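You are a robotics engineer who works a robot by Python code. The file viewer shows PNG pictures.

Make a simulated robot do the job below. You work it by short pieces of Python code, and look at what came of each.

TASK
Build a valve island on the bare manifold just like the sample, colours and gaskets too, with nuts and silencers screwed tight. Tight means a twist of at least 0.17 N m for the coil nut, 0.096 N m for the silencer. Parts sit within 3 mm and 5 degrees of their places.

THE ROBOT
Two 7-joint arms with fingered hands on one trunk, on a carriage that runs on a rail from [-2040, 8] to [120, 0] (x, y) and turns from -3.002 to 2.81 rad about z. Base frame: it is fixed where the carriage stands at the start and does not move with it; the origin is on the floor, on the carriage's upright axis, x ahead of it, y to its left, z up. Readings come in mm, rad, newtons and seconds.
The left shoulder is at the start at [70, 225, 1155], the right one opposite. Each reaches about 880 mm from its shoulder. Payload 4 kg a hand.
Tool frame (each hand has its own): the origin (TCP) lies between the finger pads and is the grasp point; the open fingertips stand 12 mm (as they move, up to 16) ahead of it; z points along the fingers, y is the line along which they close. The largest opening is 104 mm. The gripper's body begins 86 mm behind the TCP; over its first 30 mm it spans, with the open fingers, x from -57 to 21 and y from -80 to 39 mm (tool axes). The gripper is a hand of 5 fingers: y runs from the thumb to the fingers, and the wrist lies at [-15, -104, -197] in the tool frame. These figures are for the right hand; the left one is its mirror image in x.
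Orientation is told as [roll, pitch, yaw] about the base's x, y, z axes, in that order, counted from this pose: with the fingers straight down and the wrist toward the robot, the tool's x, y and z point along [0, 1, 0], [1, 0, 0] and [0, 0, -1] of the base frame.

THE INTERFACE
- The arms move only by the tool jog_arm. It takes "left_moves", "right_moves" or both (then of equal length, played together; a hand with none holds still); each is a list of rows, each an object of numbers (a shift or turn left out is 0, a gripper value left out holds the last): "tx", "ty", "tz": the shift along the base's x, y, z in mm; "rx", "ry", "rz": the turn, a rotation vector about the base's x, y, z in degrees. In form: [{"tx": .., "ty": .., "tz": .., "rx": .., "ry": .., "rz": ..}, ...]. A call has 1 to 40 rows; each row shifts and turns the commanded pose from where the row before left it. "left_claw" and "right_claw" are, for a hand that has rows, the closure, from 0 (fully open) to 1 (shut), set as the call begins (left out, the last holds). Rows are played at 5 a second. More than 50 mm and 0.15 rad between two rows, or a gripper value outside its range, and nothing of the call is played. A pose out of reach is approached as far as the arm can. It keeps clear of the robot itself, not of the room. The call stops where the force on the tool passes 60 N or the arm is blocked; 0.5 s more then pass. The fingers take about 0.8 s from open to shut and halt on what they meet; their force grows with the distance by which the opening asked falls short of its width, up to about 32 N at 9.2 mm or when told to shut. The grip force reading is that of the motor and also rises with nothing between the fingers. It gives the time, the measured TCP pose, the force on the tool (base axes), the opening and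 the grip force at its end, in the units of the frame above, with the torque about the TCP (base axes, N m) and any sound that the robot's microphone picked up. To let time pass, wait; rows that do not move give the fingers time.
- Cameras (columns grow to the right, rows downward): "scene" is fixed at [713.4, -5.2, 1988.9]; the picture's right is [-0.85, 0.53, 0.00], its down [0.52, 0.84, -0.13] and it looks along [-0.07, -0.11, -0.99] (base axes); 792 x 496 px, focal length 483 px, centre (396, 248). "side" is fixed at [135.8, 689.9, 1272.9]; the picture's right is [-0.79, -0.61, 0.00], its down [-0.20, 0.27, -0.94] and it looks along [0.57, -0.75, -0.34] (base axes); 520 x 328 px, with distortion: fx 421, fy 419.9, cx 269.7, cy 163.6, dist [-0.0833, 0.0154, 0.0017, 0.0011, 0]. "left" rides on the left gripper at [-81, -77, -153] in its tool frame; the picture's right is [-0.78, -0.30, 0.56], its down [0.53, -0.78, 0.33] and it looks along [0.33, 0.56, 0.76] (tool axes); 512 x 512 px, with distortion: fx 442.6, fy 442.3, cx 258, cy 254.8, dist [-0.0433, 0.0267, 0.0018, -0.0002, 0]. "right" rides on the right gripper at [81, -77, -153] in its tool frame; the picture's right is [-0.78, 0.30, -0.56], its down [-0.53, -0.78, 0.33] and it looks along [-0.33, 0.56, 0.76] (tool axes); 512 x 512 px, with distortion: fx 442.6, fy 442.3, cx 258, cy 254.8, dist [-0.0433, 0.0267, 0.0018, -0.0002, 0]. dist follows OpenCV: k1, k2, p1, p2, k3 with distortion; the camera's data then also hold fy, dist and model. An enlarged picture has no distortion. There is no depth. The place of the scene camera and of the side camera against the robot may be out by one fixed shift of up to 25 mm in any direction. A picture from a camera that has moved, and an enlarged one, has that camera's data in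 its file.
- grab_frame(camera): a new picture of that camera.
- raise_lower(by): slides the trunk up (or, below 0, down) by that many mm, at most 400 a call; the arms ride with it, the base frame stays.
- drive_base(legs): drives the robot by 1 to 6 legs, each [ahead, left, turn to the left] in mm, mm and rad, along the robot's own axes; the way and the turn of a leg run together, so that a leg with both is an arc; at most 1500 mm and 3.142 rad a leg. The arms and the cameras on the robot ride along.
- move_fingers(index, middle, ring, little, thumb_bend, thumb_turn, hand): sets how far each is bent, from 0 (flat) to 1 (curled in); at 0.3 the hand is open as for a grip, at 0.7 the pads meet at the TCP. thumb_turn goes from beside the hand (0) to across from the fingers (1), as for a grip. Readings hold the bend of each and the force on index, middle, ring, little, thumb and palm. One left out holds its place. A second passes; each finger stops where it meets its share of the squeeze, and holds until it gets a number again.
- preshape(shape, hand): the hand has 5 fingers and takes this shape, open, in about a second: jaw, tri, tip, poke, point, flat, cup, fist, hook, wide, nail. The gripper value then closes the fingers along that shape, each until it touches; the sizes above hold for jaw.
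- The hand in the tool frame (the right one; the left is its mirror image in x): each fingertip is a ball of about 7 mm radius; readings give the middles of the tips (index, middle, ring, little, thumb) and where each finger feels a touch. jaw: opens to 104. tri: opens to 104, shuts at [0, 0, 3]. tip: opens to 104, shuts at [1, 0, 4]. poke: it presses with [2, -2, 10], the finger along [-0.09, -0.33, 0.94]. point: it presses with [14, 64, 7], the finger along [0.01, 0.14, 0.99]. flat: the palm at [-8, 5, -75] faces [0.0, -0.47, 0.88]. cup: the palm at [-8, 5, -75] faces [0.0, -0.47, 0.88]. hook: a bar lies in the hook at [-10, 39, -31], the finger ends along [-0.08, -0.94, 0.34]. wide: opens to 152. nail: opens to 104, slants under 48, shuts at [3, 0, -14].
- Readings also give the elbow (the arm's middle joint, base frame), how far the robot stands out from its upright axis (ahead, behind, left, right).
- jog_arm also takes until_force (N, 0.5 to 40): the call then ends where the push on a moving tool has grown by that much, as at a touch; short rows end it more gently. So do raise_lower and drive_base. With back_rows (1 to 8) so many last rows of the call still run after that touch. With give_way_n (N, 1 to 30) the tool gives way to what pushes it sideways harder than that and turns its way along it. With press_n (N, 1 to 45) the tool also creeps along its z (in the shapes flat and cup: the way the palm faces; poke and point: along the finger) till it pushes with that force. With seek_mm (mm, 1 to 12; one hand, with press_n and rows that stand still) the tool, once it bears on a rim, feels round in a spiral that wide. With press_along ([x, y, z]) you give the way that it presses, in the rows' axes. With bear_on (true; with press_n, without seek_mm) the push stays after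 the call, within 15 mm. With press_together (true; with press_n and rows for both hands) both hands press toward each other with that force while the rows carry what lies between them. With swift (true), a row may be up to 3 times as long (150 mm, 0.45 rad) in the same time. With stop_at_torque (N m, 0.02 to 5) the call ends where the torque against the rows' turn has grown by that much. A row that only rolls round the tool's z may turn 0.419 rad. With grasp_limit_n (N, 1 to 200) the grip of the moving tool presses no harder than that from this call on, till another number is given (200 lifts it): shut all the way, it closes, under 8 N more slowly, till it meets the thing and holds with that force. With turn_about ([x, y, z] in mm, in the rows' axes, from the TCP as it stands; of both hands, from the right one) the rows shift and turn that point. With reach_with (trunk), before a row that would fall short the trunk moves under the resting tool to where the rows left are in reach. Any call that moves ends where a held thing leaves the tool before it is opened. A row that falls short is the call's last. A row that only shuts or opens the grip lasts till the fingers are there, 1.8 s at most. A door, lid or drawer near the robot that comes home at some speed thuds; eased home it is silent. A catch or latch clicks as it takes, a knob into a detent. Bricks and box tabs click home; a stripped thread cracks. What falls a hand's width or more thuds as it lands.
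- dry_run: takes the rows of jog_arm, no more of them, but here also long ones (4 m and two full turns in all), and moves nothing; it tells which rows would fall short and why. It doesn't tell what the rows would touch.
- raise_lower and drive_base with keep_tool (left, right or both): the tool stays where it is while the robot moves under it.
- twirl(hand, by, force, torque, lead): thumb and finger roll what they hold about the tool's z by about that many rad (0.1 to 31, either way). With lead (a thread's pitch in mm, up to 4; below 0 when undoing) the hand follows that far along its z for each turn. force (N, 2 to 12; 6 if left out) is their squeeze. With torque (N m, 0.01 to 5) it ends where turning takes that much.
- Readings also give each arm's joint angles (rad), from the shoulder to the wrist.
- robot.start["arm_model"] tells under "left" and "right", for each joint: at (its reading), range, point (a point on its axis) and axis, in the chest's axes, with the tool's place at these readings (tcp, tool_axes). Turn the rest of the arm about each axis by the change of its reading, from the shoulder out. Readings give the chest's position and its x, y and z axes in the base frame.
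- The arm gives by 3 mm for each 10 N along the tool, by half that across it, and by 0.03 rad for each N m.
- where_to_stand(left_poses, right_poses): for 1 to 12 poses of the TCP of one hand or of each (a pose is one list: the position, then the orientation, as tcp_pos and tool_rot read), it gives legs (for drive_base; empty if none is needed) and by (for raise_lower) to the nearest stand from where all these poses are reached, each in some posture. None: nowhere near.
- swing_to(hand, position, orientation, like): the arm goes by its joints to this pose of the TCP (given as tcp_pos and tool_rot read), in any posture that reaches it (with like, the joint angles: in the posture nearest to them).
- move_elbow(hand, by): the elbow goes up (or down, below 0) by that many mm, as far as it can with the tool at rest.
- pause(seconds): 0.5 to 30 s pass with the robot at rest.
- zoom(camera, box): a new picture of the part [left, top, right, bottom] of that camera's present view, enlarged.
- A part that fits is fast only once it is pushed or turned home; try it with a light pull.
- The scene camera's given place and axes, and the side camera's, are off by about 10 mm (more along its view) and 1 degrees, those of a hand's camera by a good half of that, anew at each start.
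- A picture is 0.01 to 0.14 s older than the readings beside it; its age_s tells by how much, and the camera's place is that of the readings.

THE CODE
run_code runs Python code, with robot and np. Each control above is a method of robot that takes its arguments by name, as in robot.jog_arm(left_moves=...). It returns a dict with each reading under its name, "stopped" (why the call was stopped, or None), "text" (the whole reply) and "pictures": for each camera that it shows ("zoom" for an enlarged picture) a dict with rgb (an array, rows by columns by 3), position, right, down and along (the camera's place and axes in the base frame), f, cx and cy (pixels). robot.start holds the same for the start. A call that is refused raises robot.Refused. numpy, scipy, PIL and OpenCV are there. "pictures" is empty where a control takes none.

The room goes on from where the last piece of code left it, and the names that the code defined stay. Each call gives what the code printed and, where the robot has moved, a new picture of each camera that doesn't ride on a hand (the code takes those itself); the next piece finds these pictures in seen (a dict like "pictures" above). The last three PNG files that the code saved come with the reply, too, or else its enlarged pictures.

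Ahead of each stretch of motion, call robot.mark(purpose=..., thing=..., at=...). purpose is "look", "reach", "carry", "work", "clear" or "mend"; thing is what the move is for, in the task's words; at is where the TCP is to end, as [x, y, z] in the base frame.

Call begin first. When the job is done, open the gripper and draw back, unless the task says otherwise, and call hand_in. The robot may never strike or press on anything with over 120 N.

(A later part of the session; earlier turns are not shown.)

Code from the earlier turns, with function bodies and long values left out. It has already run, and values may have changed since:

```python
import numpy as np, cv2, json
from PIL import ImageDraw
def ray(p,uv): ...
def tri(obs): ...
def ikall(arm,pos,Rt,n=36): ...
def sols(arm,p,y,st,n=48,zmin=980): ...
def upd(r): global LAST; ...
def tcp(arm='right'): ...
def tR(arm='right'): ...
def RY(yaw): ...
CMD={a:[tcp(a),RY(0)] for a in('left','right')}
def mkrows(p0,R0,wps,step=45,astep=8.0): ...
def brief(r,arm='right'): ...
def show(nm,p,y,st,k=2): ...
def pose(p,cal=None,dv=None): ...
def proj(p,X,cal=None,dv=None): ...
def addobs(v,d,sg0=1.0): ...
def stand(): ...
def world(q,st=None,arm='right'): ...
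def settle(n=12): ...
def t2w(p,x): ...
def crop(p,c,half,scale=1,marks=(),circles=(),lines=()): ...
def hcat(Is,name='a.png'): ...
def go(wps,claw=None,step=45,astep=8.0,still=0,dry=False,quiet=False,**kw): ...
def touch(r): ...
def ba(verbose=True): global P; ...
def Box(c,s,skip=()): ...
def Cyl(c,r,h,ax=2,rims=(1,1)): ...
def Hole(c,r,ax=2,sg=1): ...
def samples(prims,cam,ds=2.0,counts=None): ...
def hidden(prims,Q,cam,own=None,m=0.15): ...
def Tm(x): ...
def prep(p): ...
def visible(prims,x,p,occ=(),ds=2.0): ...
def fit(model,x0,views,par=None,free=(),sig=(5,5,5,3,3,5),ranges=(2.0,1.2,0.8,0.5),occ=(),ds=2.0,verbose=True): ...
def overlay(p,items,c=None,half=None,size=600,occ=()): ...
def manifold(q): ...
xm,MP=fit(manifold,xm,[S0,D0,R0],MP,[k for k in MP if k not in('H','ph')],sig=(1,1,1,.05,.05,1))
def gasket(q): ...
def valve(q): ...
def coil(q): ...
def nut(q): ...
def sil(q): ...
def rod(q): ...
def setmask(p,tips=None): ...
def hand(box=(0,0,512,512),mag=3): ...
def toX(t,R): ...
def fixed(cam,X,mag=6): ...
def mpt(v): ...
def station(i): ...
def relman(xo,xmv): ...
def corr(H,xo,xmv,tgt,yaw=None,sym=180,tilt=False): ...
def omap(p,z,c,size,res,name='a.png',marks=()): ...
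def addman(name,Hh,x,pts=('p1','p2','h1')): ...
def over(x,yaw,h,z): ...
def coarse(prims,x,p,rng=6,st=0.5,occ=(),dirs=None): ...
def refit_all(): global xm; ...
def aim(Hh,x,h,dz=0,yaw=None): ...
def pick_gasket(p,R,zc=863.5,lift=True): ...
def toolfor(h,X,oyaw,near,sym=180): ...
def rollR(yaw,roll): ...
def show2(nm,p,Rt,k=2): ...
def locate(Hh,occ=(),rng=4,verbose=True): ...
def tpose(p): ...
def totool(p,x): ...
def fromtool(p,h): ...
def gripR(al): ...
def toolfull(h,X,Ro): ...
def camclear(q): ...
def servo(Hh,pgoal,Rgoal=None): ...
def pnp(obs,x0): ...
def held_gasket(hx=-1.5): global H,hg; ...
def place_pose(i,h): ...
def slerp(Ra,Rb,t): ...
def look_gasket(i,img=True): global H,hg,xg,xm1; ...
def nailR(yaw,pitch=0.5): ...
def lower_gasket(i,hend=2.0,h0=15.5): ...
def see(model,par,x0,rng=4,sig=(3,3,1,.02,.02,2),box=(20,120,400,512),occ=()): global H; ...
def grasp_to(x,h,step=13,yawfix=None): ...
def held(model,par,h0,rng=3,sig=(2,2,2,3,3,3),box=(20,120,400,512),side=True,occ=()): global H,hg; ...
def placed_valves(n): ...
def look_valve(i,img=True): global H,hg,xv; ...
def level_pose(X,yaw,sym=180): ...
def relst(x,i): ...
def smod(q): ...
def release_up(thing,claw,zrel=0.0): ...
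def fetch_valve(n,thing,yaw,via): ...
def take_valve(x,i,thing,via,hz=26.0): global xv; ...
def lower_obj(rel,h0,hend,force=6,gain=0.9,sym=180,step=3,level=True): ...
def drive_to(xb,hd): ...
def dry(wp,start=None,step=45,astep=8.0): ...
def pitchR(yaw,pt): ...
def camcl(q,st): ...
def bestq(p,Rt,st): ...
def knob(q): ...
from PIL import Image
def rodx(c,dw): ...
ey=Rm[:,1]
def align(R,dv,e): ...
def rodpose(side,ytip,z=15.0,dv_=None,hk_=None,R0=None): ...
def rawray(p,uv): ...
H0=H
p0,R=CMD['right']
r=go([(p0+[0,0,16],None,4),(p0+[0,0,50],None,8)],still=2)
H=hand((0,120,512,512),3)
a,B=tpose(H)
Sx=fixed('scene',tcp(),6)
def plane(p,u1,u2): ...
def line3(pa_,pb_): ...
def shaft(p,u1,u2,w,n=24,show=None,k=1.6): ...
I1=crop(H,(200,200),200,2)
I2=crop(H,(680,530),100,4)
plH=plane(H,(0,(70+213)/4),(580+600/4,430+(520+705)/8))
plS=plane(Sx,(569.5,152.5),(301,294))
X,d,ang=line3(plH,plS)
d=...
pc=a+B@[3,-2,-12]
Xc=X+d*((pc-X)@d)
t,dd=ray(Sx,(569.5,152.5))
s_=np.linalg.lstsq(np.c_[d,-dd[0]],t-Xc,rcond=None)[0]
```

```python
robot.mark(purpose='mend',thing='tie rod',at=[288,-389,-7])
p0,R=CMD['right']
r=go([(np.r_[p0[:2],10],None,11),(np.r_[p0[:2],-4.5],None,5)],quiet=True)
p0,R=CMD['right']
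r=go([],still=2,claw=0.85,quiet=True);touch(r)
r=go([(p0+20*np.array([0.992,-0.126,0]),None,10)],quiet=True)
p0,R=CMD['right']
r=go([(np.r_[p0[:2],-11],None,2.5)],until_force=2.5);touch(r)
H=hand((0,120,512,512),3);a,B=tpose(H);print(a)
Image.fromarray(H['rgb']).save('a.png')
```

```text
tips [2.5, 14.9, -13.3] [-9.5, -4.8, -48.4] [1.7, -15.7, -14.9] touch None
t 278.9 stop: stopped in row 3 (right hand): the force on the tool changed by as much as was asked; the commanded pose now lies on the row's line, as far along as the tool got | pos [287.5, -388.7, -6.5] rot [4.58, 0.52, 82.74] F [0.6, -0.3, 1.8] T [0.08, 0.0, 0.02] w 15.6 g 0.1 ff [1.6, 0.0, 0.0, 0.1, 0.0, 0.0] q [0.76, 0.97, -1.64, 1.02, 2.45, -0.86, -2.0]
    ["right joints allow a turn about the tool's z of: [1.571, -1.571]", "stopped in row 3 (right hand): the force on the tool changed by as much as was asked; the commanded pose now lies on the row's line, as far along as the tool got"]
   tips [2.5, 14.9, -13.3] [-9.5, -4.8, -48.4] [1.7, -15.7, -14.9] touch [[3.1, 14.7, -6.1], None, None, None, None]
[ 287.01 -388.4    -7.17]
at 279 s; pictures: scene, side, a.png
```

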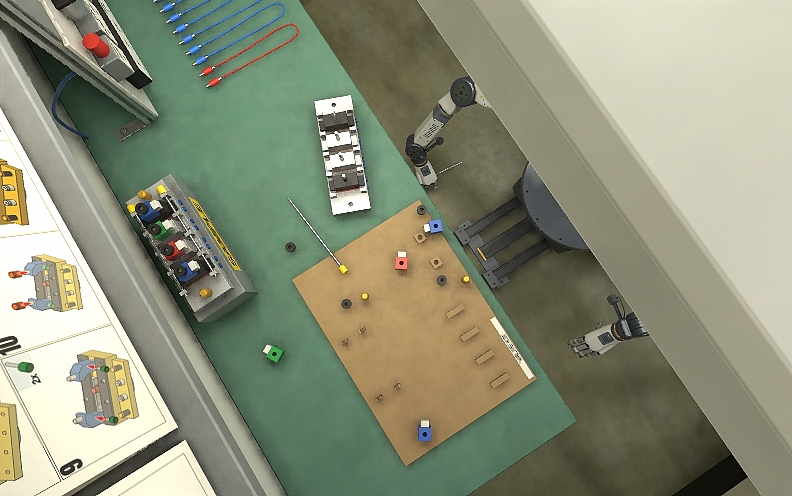

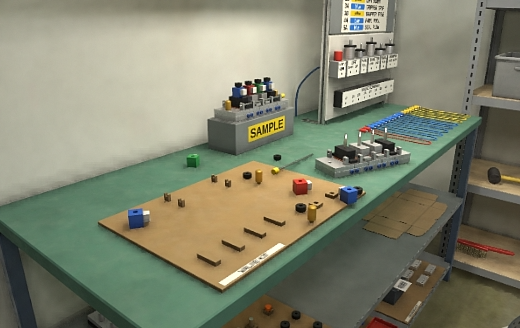

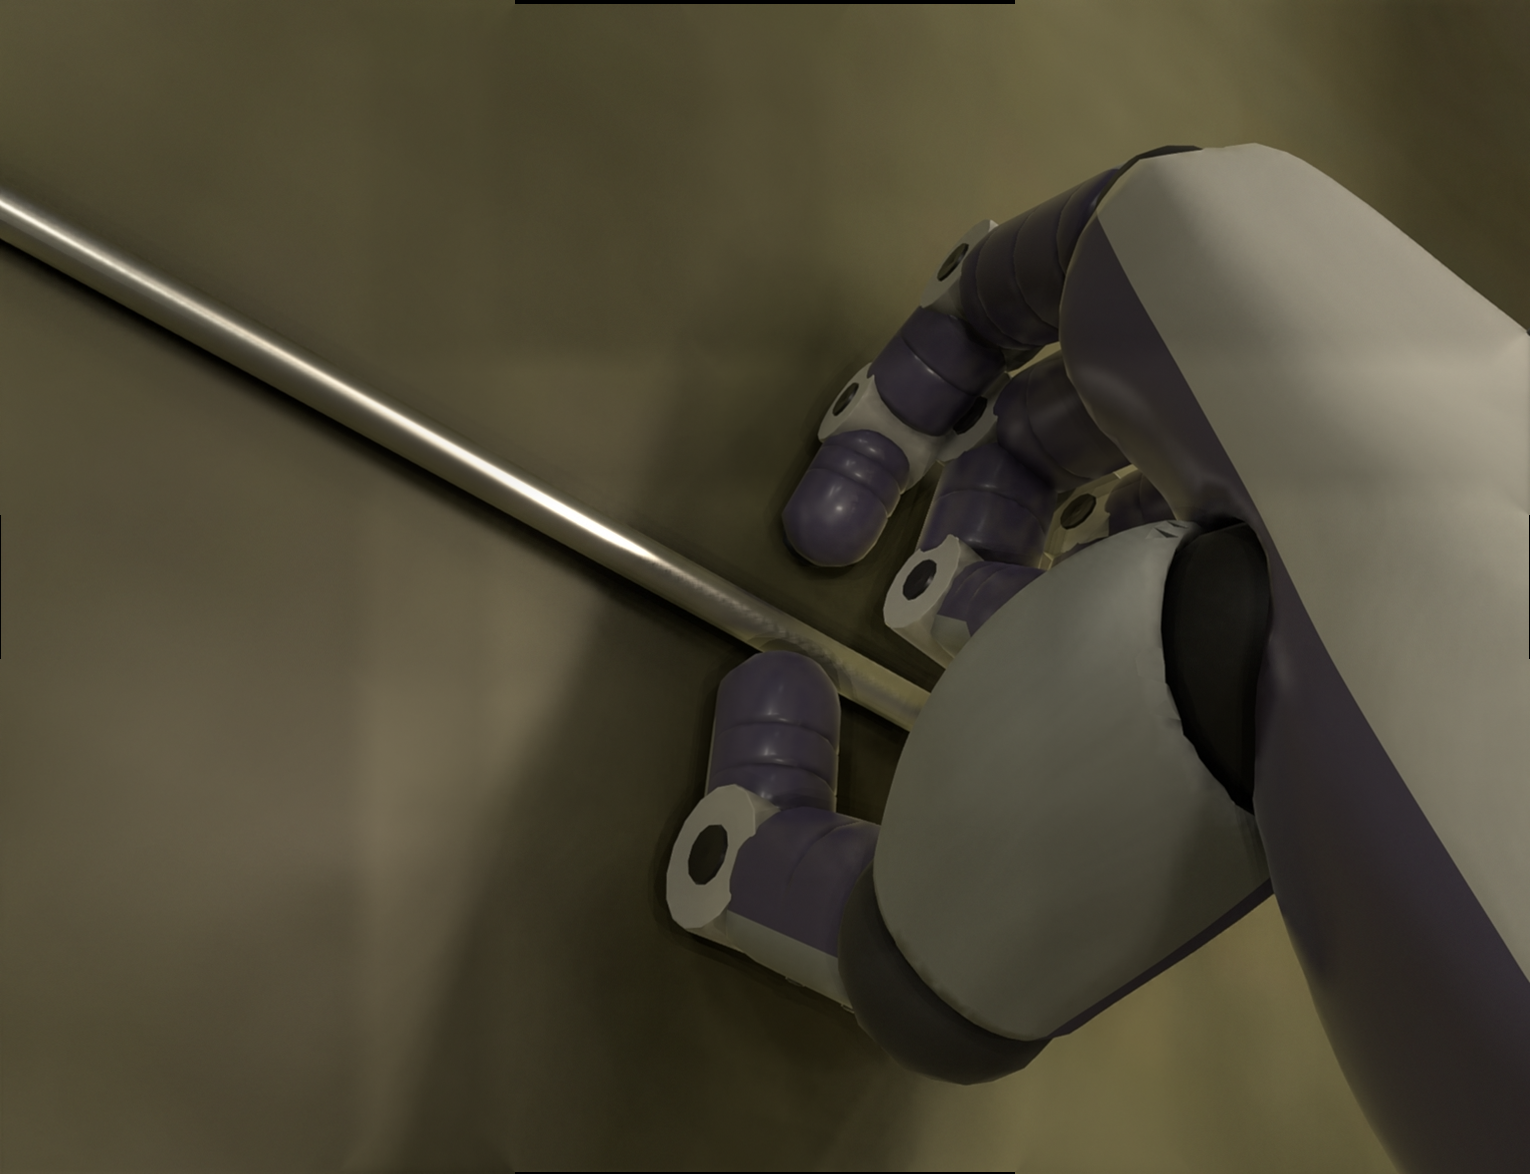

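```python
r=go([],still=6,claw=1.0,grasp_limit_n=6,press_n=3);touch(r)
H0=hand((0,120,512,512),3)
p0,R=CMD['right']
r=go([(p0+[0,0,16],None,4),(p0+[0,0,56],None,8)],still=2);touch(r)
H=hand((0,120,512,512),3);a,B=tpose(H);print(a)
Sx=fixed('scene',tcp(),6)
hcat([crop(H0,(650,600),650,0.6),crop(H,(650,600),650,0.6)],'a.png');Image.fromarray(Sx['rgb']).save('b.png')
I1=crop(H,(200,250),200,2);I2=crop(H,(680,550),100,4);hcat([I1,I2],'c.png')
```

```text
t 281.6 stop: None | pos [286.3, -389.3, -6.9] rot [4.7, 0.52, 82.74] F [-1.4, 0.0, 3.1] T [0.02, 0.0, 0.0] w 2.8 g 5.6 ff [6.5, 0.0, 0.0, 0.0, 4.7, 0.0] q [0.76, 0.96, -1.64, 1.01, 2.45, -0.87, -2.0]
    ["right joints allow a turn about the tool's z of: [1.571, -1.571]"]
   tips [4.1, 6.3, -14.0] [-8.7, -2.8, -59.2] [2.3, -11.3, -15.5] touch [[5.8, 2.8, -11.8], None, None, None, [1.9, -4.9, -15.5]]
t 283.9 stop: None | pos [285.5, -388.6, 47.4] rot [4.58, 0.63, 82.74] F [0.5, -0.4, -0.6] T [-0.01, 0.0, -0.02] w 1.7 g 6.1 ff [3.9, 0.0, 0.1, 0.0, 3.7, 0.1] q [0.84, 1.11, -1.64, 1.24, 2.35, -0.85, -1.85]
    ["right joints allow a turn about the tool's z of: [0.873, -1.92]"]
   tips [4.1, 6.3, -14.0] [-8.7, -2.8, -59.2] [2.1, -10.1, -15.9] touch [[2.8, 1.1, -13.3], None, None, None, [3.1, -5.3, -13.0]]
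[ 285.07 -389.66   47.49]
at 284 s; pictures: scene, side, a.png, b.png, c.png
```

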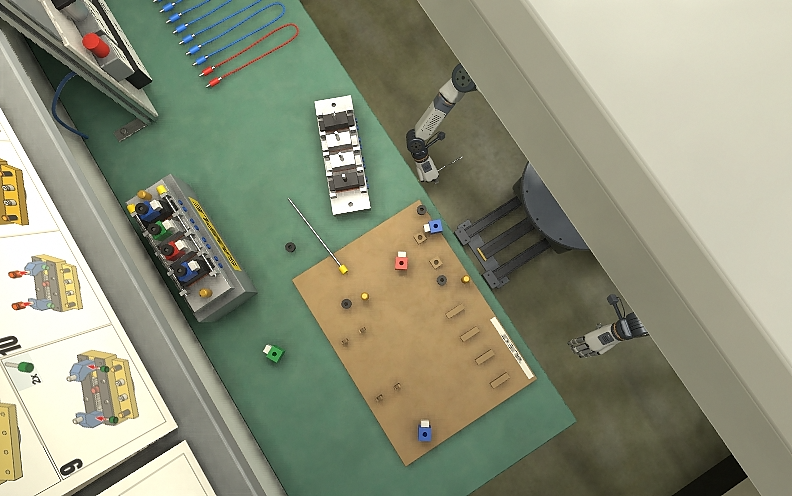

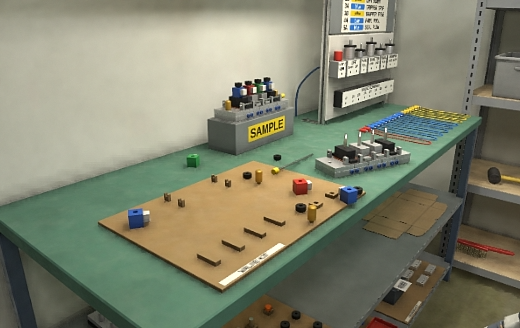

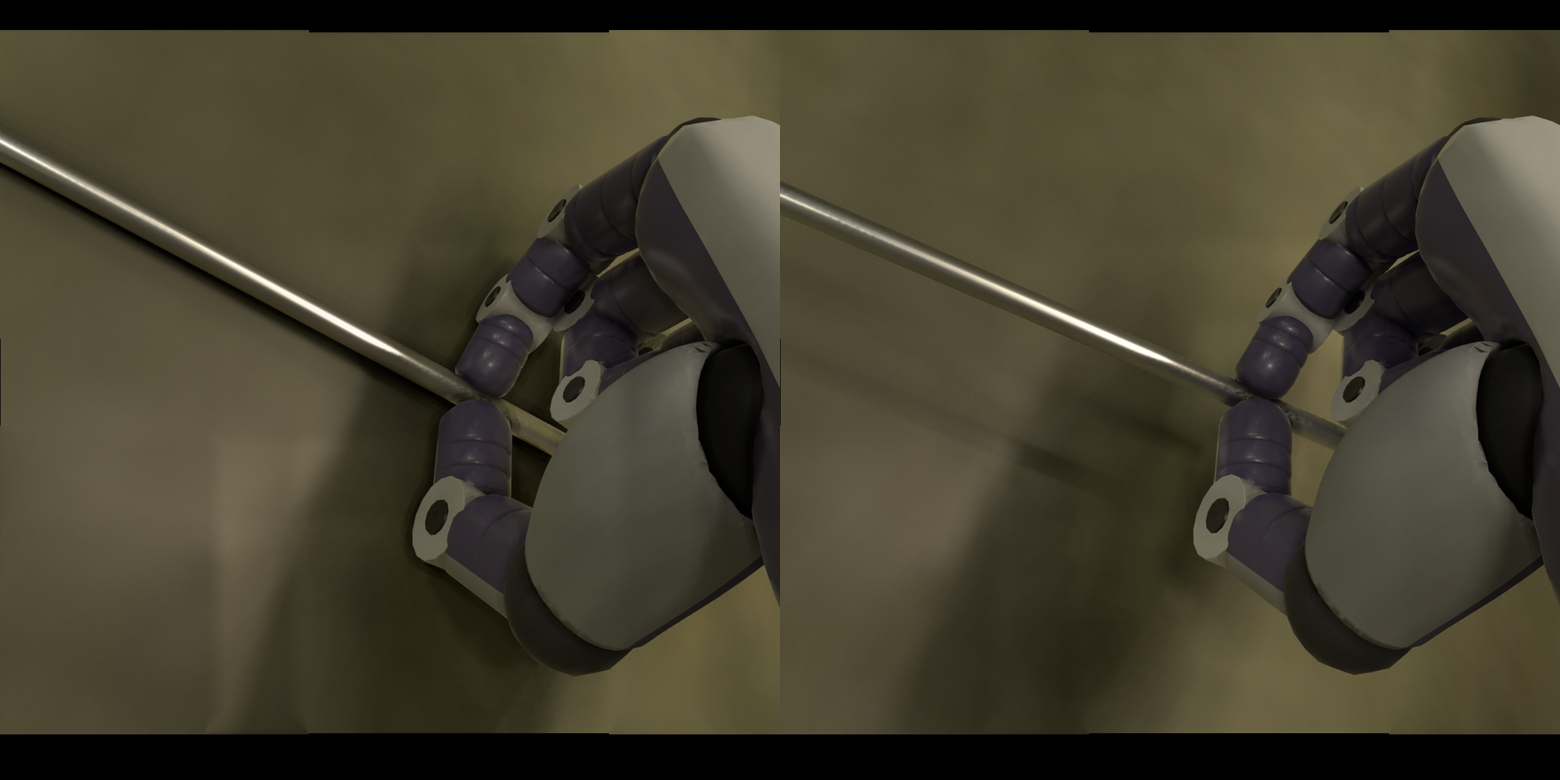

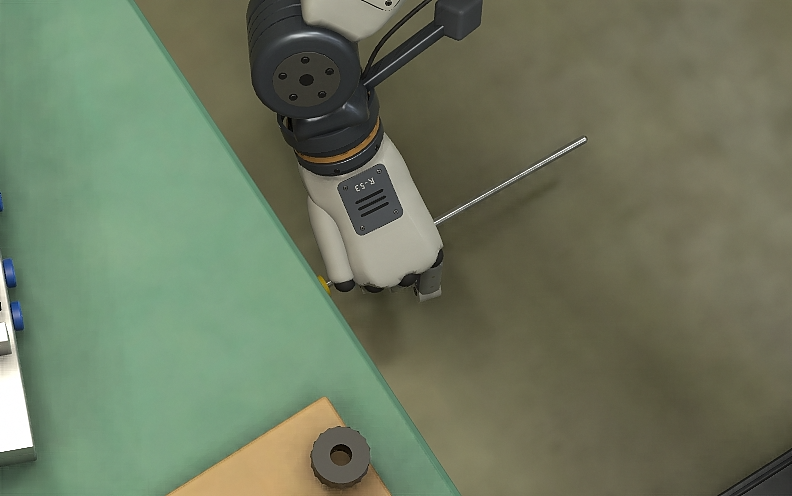

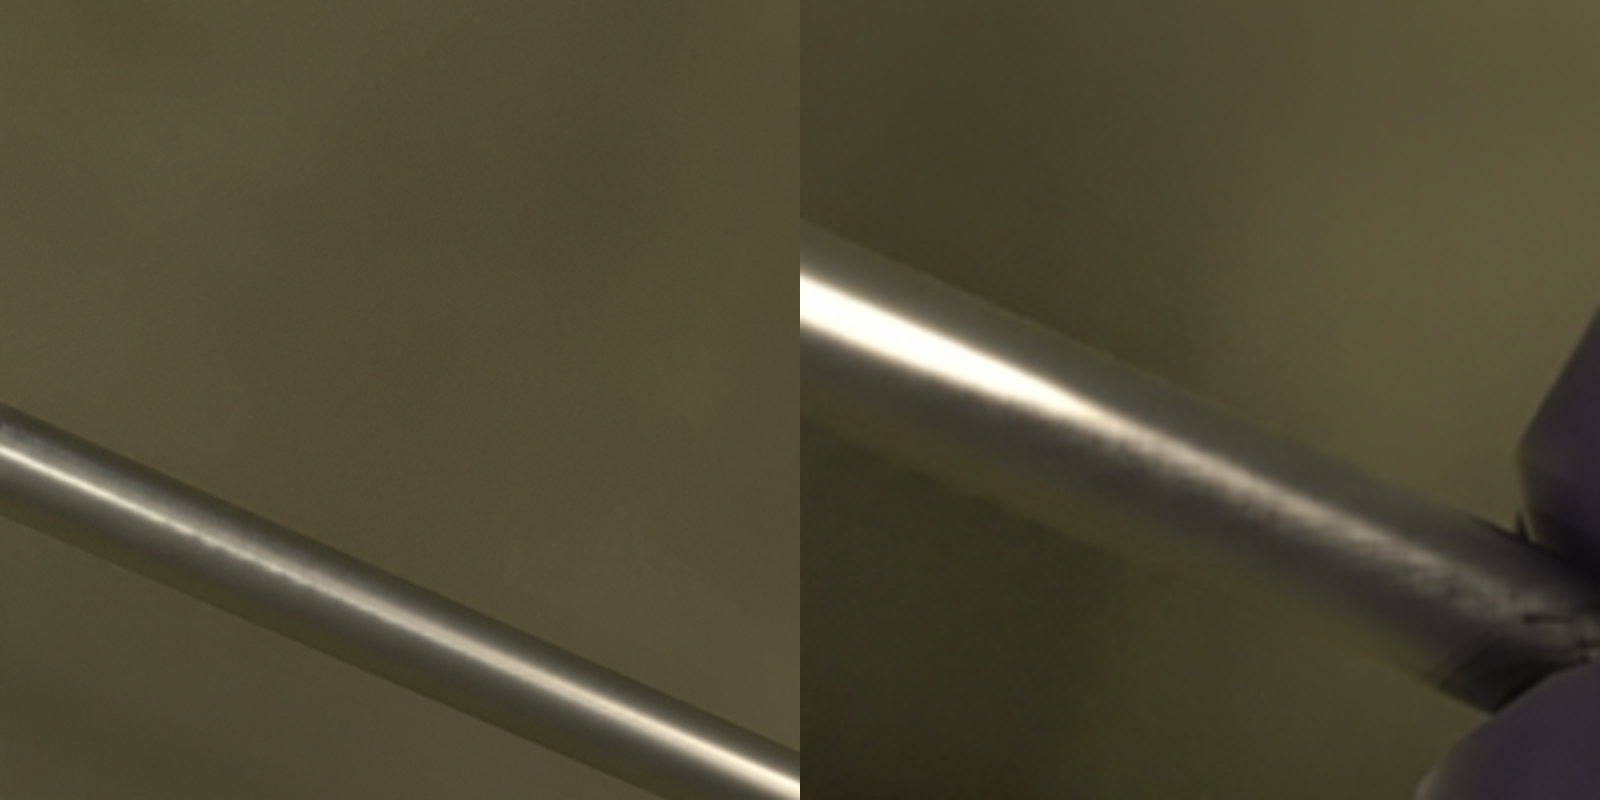

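```python
plH=plane(H,(0,50+(403+513)/4),(580+600/4,450+(487+668)/8))
plS=plane(Sx,(586,139),(326,284))
X,d,ang=line3(plH,plS)
if d[0]>0:d=-d
print('tool',B.T@d,'elev',np.degrees(np.arcsin(d[2])))
pc=a+B@[3,-2,-12];Xc=X+d*((pc-X)@d);print(Xc,B.T@(Xc-a))
t,dd=ray(Sx,(586,139));s_=np.linalg.lstsq(np.c_[d,-dd[0]],t-Xc,rcond=None)[0];print('tip dist',s_[0],'tip',Xc+d*s_[0],'knob',Xc-d*(221.6-s_[0]))
HA=H
```

```text
tool [ 0.98 -0.09  0.15] elev -4.036636575039863
[ 283.11 -390.33   56.69] [ 2.62 -0.99 -9.01]
tip dist 151.68448265254762 tip [ 131.92 -384.42   46.02] knob [ 352.8  -393.05   61.62]
at 284 s; pictures: none, as the robot has not moved
```

```python
dv=B.T@d;hp=B.T@(Xc-a);Ltip=150.0
def rodpose(side,ytip,z=15.0,R0=None):
    yaw=xm[5]+np.degrees(np.arctan2(dv[1],dv[0]))
    R=align(RY(yaw) if R0 is None else R0,dv,ey)
    return mpt((side*36,ytip-Ltip,z))-R@hp,R
pa,Ra=rodpose(1,-122);print(pa,Ra)
robot.mark(purpose='carry',thing='tie rod',at=[float(v) for v in pa])
p0,R=CMD['right']
wp=[(p0+[0,0,30],slerp(R,Ra,0.04),10),(np.array([300,-560,410.]),slerp(R,Ra,0.97),16),(np.array([300,-565,420.]),Ra,8)]
print(dry(wp,astep=4),len(mkrows(p0,R,wp,45,4)[0]))
r=go(wp,astep=4,still=1);touch(r)
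H=hand((0,120,512,512),3)
hcat([crop(HA,(650,600),650,0.6),crop(H,(650,600),650,0.6)],'a.png')
```

```text
[ 540.77 -646.81  894.66] [[ 0.46  0.89  0.06]
 [ 0.87 -0.46  0.14]
 [ 0.15 -0.01 -0.99]]
(True, 'every row is in reach', 31) 31
t 290.5 stop: None | pos [298.7, -564.3, 416.2] rot [8.88, 0.74, -27.5] F [0.4, -0.2, -1.3] T [-0.01, -0.01, 0.01] w 1.4 g 5.8 ff [3.8, 0.0, 0.1, 0.1, 3.6, 0.0] q [1.0, 1.94, -1.12, 1.93, 1.47, -0.82, 0.68]
    ["right joints allow a turn about the tool's z of: [1.396, -2.269]"]
   tips [4.1, 6.3, -14.0] [-8.7, -2.8, -59.2] [2.1, -10.1, -15.9] touch [[2.8, 1.5, -12.2], None, None, None, [2.7, -5.8, -13.1]]
at 291 s; pictures: scene, side, a.png
```

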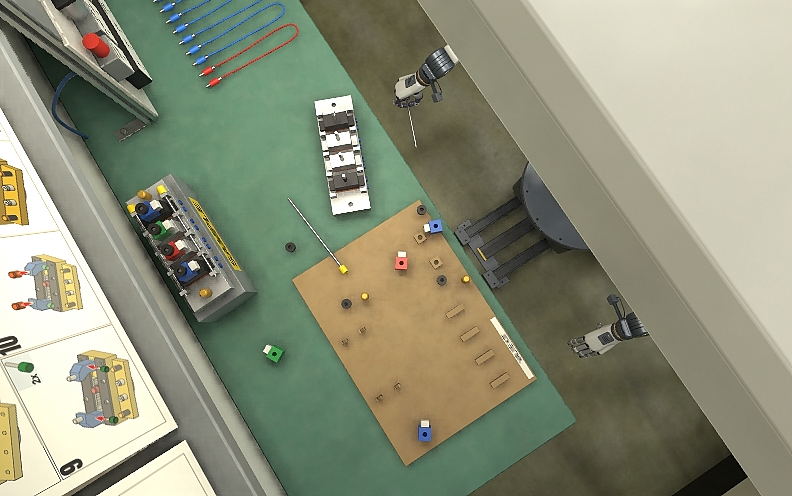

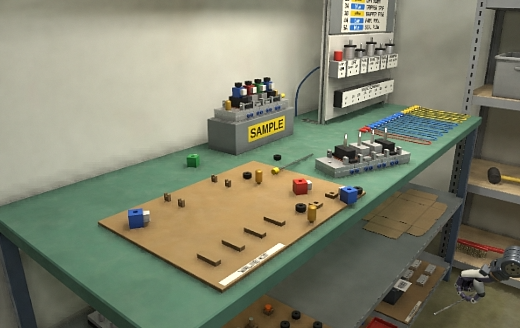

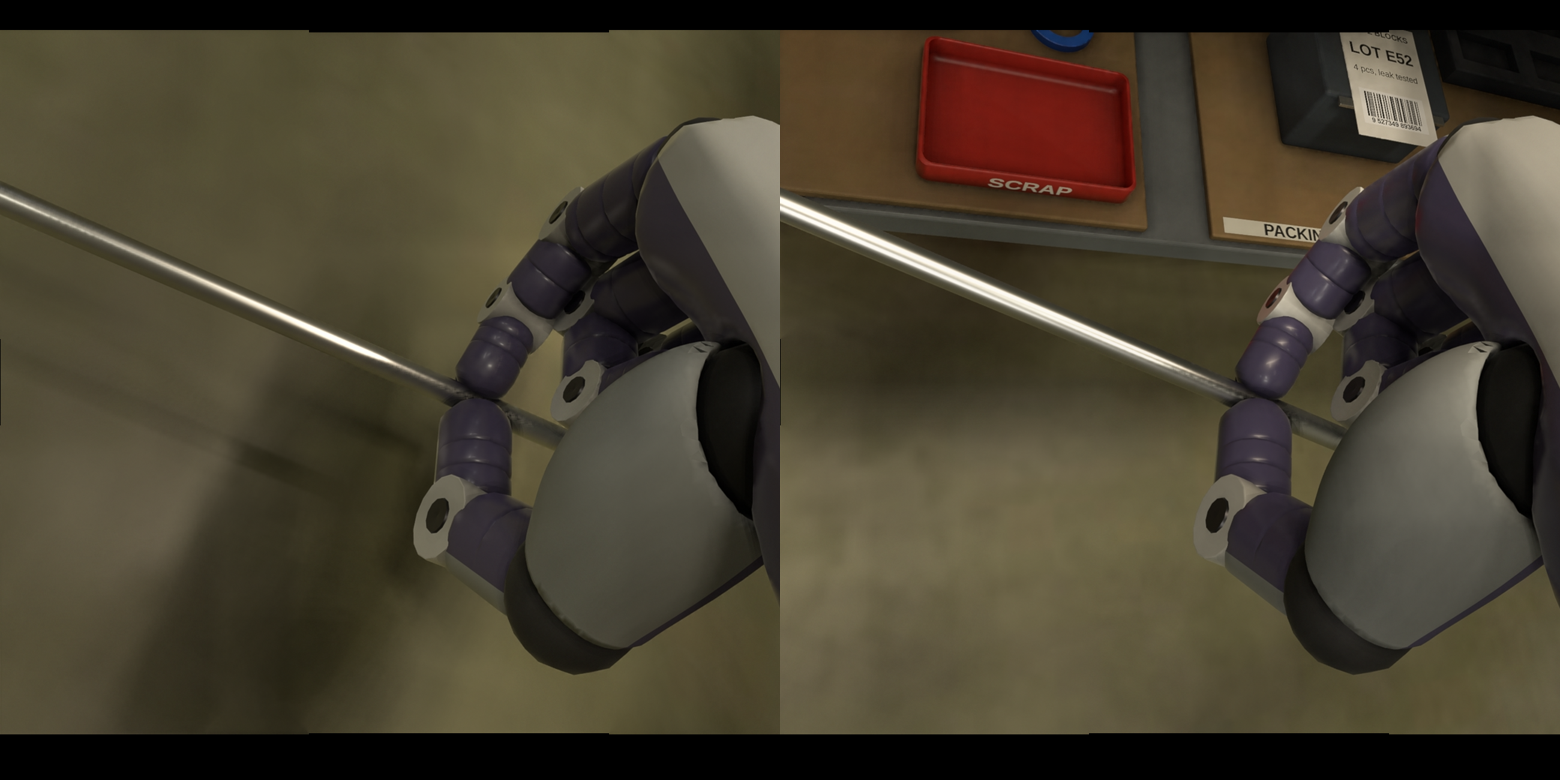

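```python
HB=H
for by in(281,281):
    r=upd(robot.raise_lower(by=by));print(r['stopped'],r['chest position'],r['right_tcp_pos'],r['right_finger forces'])
    if r['stopped']: break
CMD['right'][0]=np.r_[CMD['right'][0][:2],tcp()[2]+1.5]
H=hand((0,120,512,512),3);a,B=tpose(H)
Sx=fixed('scene',a+B@(hp+dv*90),6);Dx=fixed('side',a+B@(hp+dv*50),4)
hcat([crop(HB,(650,600),650,0.6),crop(H,(650,600),650,0.6)],'a.png');Image.fromarray(Sx['rgb']).save('b.png');Image.fromarray(Dx['rgb']).resize((1040,656),Image.BICUBIC).save('c.png')
```

```text
None [-118.2, 0.8, 868.5] [299.2, -565.2, 697.6] [3.8, 0.0, 0.0, 0.0, 3.6, 0.1]
None [-118.0, 1.4, 1148.6] [300.3, -564.7, 977.4] [3.8, 0.0, 0.1, 0.0, 3.5, 0.1]
at 298 s; pictures: scene, side, a.png, b.png, c.png
```

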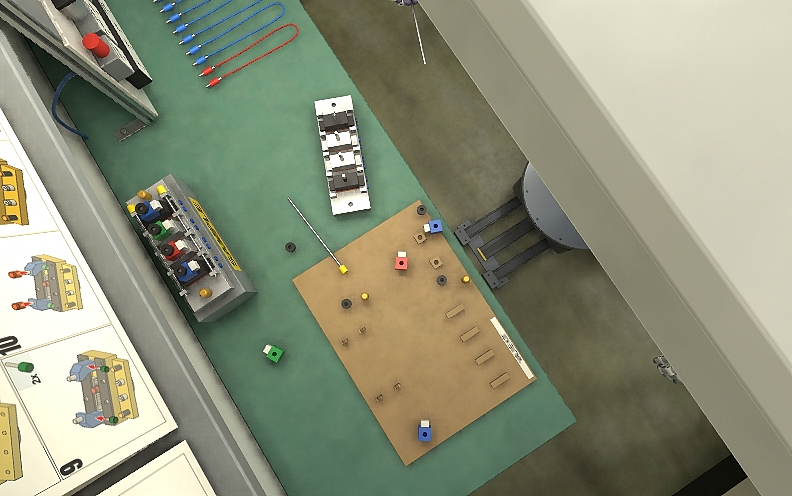

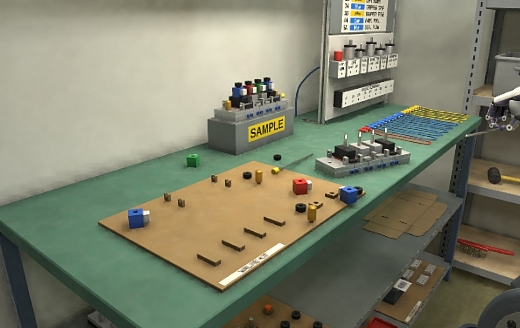

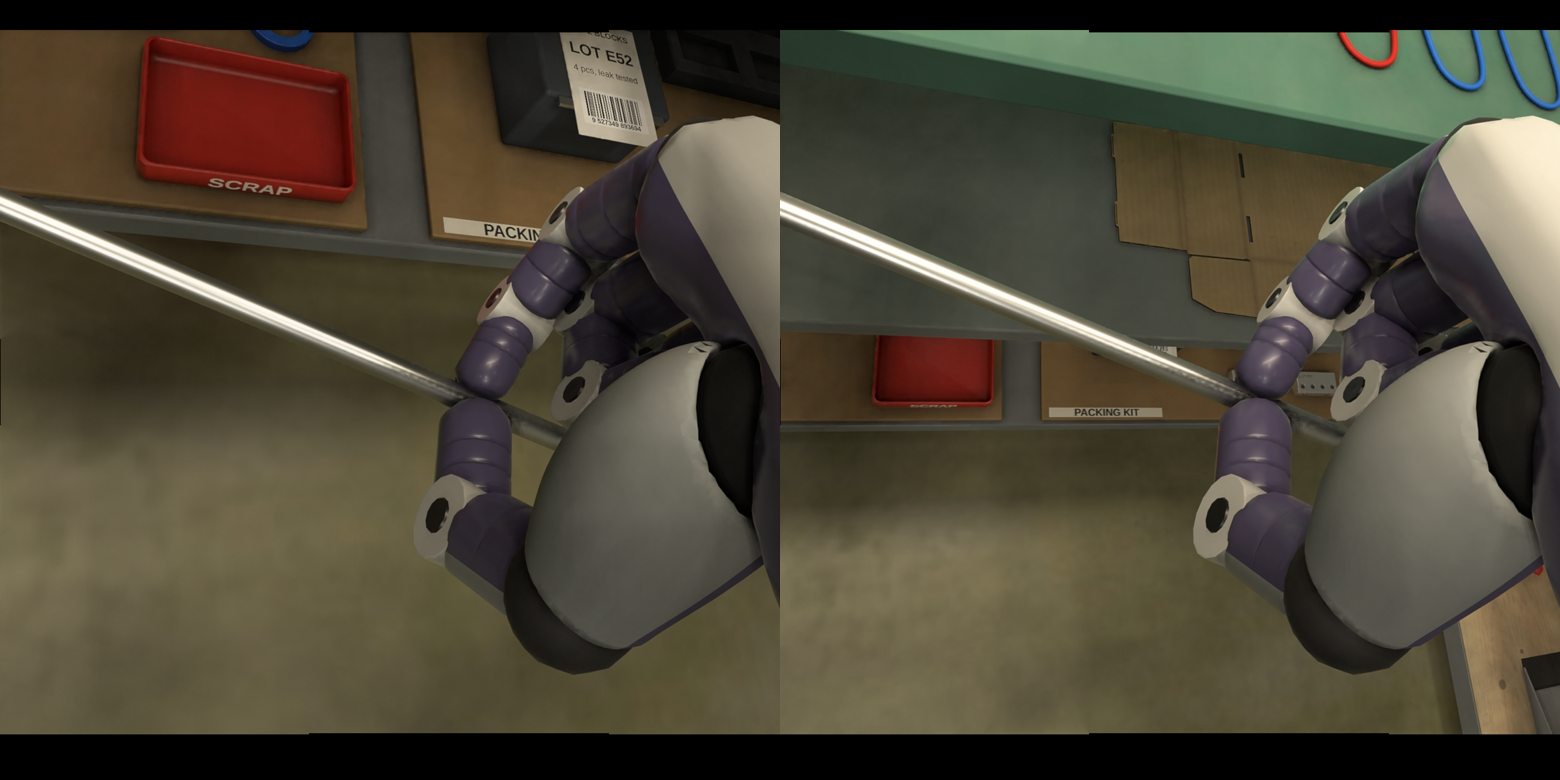

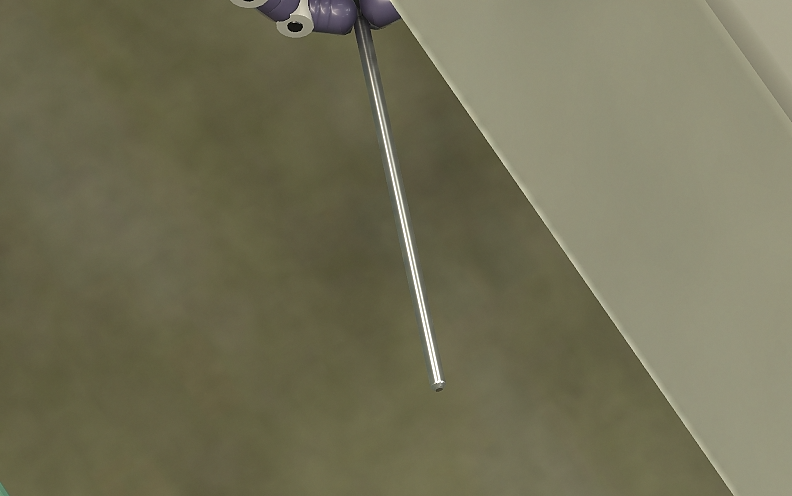

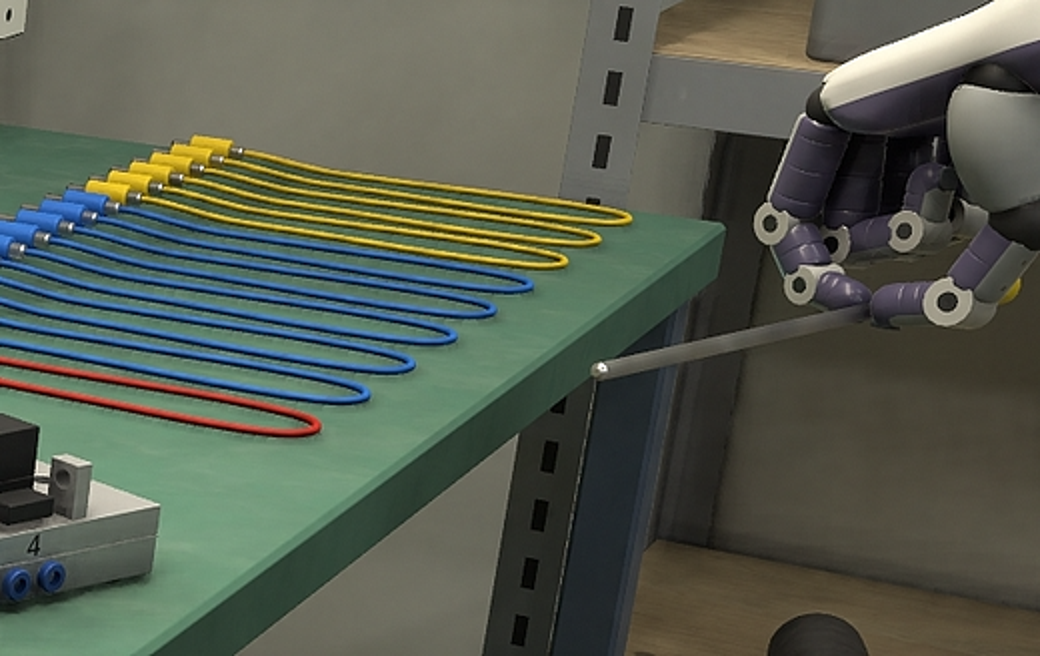

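```python
def shaftfit(p,A,Bp,rng=2.0,r=3.0,clip=14,dbg=None):
    U=proj(p,np.array([A,Bp]));t0=pose(p)[0];Rc=pose(p)[1]
    hw=[p['f']*r/((X-t0)@Rc[:,2]) for X in(A,Bp)]
    # widening off the optical axis
    t=(U[1]-U[0]);L=np.linalg.norm(t);t/=L;nr=np.array([-t[1],t[0]])
    d=(Bp-A)/np.linalg.norm(Bp-A)
    for i,X in enumerate((A,Bp)):
        e=np.cross(d,X-t0);e/=np.linalg.norm(e);hw[i]=abs((proj(p,X+r*e)-proj(p,X-r*e))[0]@nr)/2
    g=cv2.GaussianBlur(np.array(p['rgb']).astype(np.float32),(0,0),0.7);n=int(max(12,min(60,L/6)));f=np.linspace(0,1,n)
    C=U[0]+(U[1]-U[0])*f[:,None];W=hw[0]+(hw[1]-hw[0])*f;k=rng*np.mean(hw)/r;ds=max(0.15,np.mean(hw)/40);S=np.arange(-k-max(hw)-4,k+max(hw)+4,ds)
    prof=0
    for o in np.linspace(-1,1,5)*L/n/2:
        P=C[:,None]+o*t+S[None,:,None]*nr;prof=prof+cv2.remap(g,P[...,0].astype(np.float32),P[...,1].astype(np.float32),1)/5
    h=int(max(1.0,np.mean(hw)/12)/ds);G=np.zeros(prof.shape[:2]);G[:,h:-h]=np.linalg.norm(prof[:,2*h:]-prof[:,:-2*h],axis=2)
    G=G/(G+clip);O=np.arange(-k,k+1e-6,ds);ii=np.arange(n);sc=np.zeros((len(O),len(O)))
    for a_,o1 in enumerate(O):
        off=o1+(O[:,None]-o1)*f[None]
        l=G[ii,np.round((off-W-S[0])/ds).astype(int)];rr=G[ii,np.round((off+W-S[0])/ds).astype(int)];sc[a_]=np.sqrt(l*rr).mean(1)
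    i,j=np.unravel_index(sc.argmax(),sc.shape);u1,u2=U[0]+O[i]*nr,U[1]+O[j]*nr
    if dbg is not None:
        c=(u1+u2)/2;half=int(max(abs(u2-u1))/2+25)
        I=crop(p,c,half,520/(2*half));dr=ImageDraw.Draw(I);x0,y0=int(c[0]-half),int(c[1]-half);s=520/(2*half)
        for ff in np.linspace(0,1,14):
            for sg in(-1,1):
                q=(u1+(u2-u1)*ff+sg*nr*(hw[0]+(hw[1]-hw[0])*ff)-[x0,y0]+0.5)*s-0.5;dr.ellipse([q[0]-1,q[1]-1,q[0]+1,q[1]+1],fill=(255,0,255))
        dbg.append(I)
    return plane(p,u1,u2),sc.max(),(O[i]*r/hw[0],O[j]*r/hw[1])
def rodline(obs,P0,d0):
    """obs: (plane, s1, s2, weight); -> point near P0 and direction"""
    e1=np.cross(d0,[0,0,1]);e1/=np.linalg.norm(e1);e2=np.cross(e1,d0);A=[];b=[]
    for (t,n),s1,s2,w in obs:
        for s in(s1,s2):
            A.append(w*np.array([n@e1,n@e2,s*(n@e1),s*(n@e2)]));b.append(w*(n@(t-P0-s*d0)))
    z=np.linalg.lstsq(np.array(A),np.array(b),rcond=None)[0];d=d0+z[2]*e1+z[3]*e2
    return P0+z[0]*e1+z[1]*e2,d/np.linalg.norm(d),np.array(A)@z-b
tipw,e=tri([(Sx,(439,388)),(Dx,(599/2,371/2))]);print(tipw,e,B.T@(tipw-a))
P0=a+B@[2.8,-2,-11];d0=(tipw-P0)/np.linalg.norm(tipw-P0);dbg=[];obs=[]
for p,s1,s2,w in((H,15,105,1),(Sx,15,145,1),(Dx,20,140,1)):
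    pl,sc,o=shaftfit(p,P0+d0*s1,P0+d0*s2,3,dbg=dbg);print(p['cam'],round(sc,2),np.round(o,2));obs.append((pl,s1,s2,w))
P1,d1,res=rodline(obs,P0,d0);print(B.T@(P1-a),B.T@d1,res);hcat(dbg,'a.png')
```

```text
[ 353.96 -420.84  987.14] [0.26 0.26] [151.83 -18.15  14.8 ]
right 0.62 [-0.08  0.63]
scene 0.47 [-0.23  0.45]
side 0.77 [0.29 0.47]
[  2.84  -2.27 -11.38] [ 0.98 -0.1   0.17] [ 0.07 -0.17 -0.01  0.08 -0.01  0.07]
at 298 s; pictures: a.png
```

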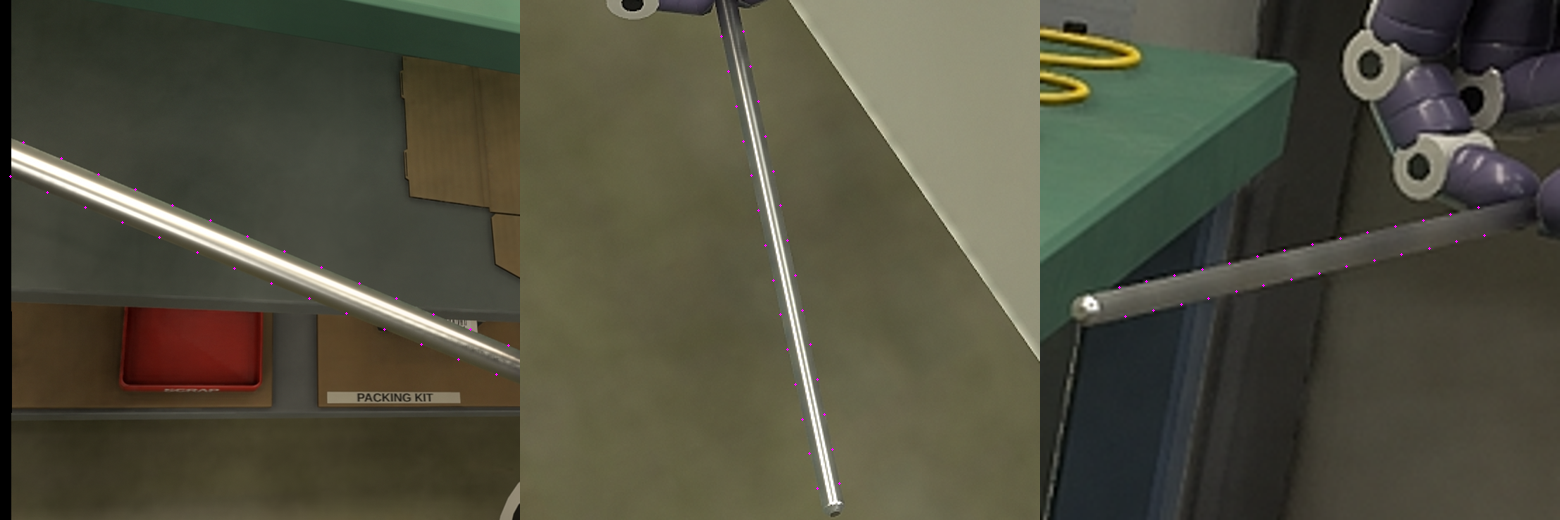

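```python
hp=B.T@(P1-a);dv=B.T@d1;Ltip=float((tipw-P1)@d1);print(Ltip)
SIDE=-1
pa,Ra=rodpose(SIDE,-118,16.0);pb,_=rodpose(SIDE,30)
p0,R=CMD['right']
wp=[(pa-ey*25+[-20,0,35],Ra,18),(pa-ey*8+[0,0,6],Ra,12),(pa,Ra,5)]
ok=dry(wp+[(pb,Ra)]);print(ok,pa,pb)
if ok[0]:
    robot.mark(purpose='carry',thing='tie rod',at=[float(v) for v in pa])
    r=go(wp,astep=4,still=1);touch(r)
def rodlook(side_seg=(25,148),scene_seg=(20,140),usehand=True):
    global H,a,B,Sx,Dx,P1,d1,tipw
    H=hand((0,120,400,512),3);a,B=tpose(H);P0=a+B@hp;d0=B@dv
    Sx=fixed('scene',P0+d0*(Ltip-50),6);Dx=fixed('side',P0+d0*(Ltip-40),6);dbg=[];obs=[]
    for p,sg,w in((H,(15,100),0.7),(Sx,scene_seg,1),(Dx,side_seg,1)):
        if sg is None: continue
        pl,sc,o=shaftfit(p,P0+d0*sg[0],P0+d0*sg[1],3,dbg=dbg);print(p['cam'],round(sc,2),np.round(o,2),end='; ');obs.append((pl,*sg,w))
    P1,d1,res=rodline(obs,P0,d0);hcat(dbg,'a.png');tipw=P1+d1*Ltip
    t_,Rm_=Tm(xm);print('\npinch',Rm_.T@(P1-t_),'tip',Rm_.T@(tipw-t_),'in tool',B.T@(P1-a),(B.T@d1).round(3).tolist(),'res',res)
    hs=np.array([mpt((SIDE*36,y,15)) for y in(-104,-96,-54,-46,-4,4,46,54,96,104)])
    k=int(np.argmin(np.linalg.norm(hs-tipw,axis=1)))
    hcat([crop(p,proj(p,tipw)[0],70,5,marks=list(proj(p,np.r_[hs,[tipw]]))) for p in(Sx,Dx)],'b.png')
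rodlook()
```

```text
152.1011717276831
(True, 'every row is in reach', 21) [ 476.24 -617.65  893.17] [ 533.15 -481.03  892.16]
t 302.2 stop: None | pos [476.1, -617.7, 891.8] rot [9.51, 0.92, -28.19] F [-0.6, 1.0, -0.7] T [-0.04, 0.0, -0.03] w 0.2 g 5.3 ff [5.2, 0.2, 0.1, 0.1, 4.0, 0.1] q [0.99, 1.3, -0.98, 1.19, 1.32, -0.9, 0.44]
    ["right joints allow a turn about the tool's z of: [1.745, -1.047]"]
   tips [3.7, 4.4, -13.5] [-8.8, -3.3, -57.1] [3.5, -10.2, -15.1] touch [[3.1, 0.4, -10.1], None, None, None, [3.1, -5.0, -10.9]]
right 0.7 [-0.8   2.32]; scene 0.34 [0.68 2.98]; side 0.48 [ 2.64 -0.51]; 
pinch [ -36.23 -270.48   18.46] tip [ -32.36 -118.56   12.15] in tool [  3.35  -2.92 -14.75] [0.976, -0.073, 0.207] res [ 1.26 -0.35 -0.61  0.15 -0.35  0.09]
at 302 s; pictures: scene, side, a.png, b.png
```

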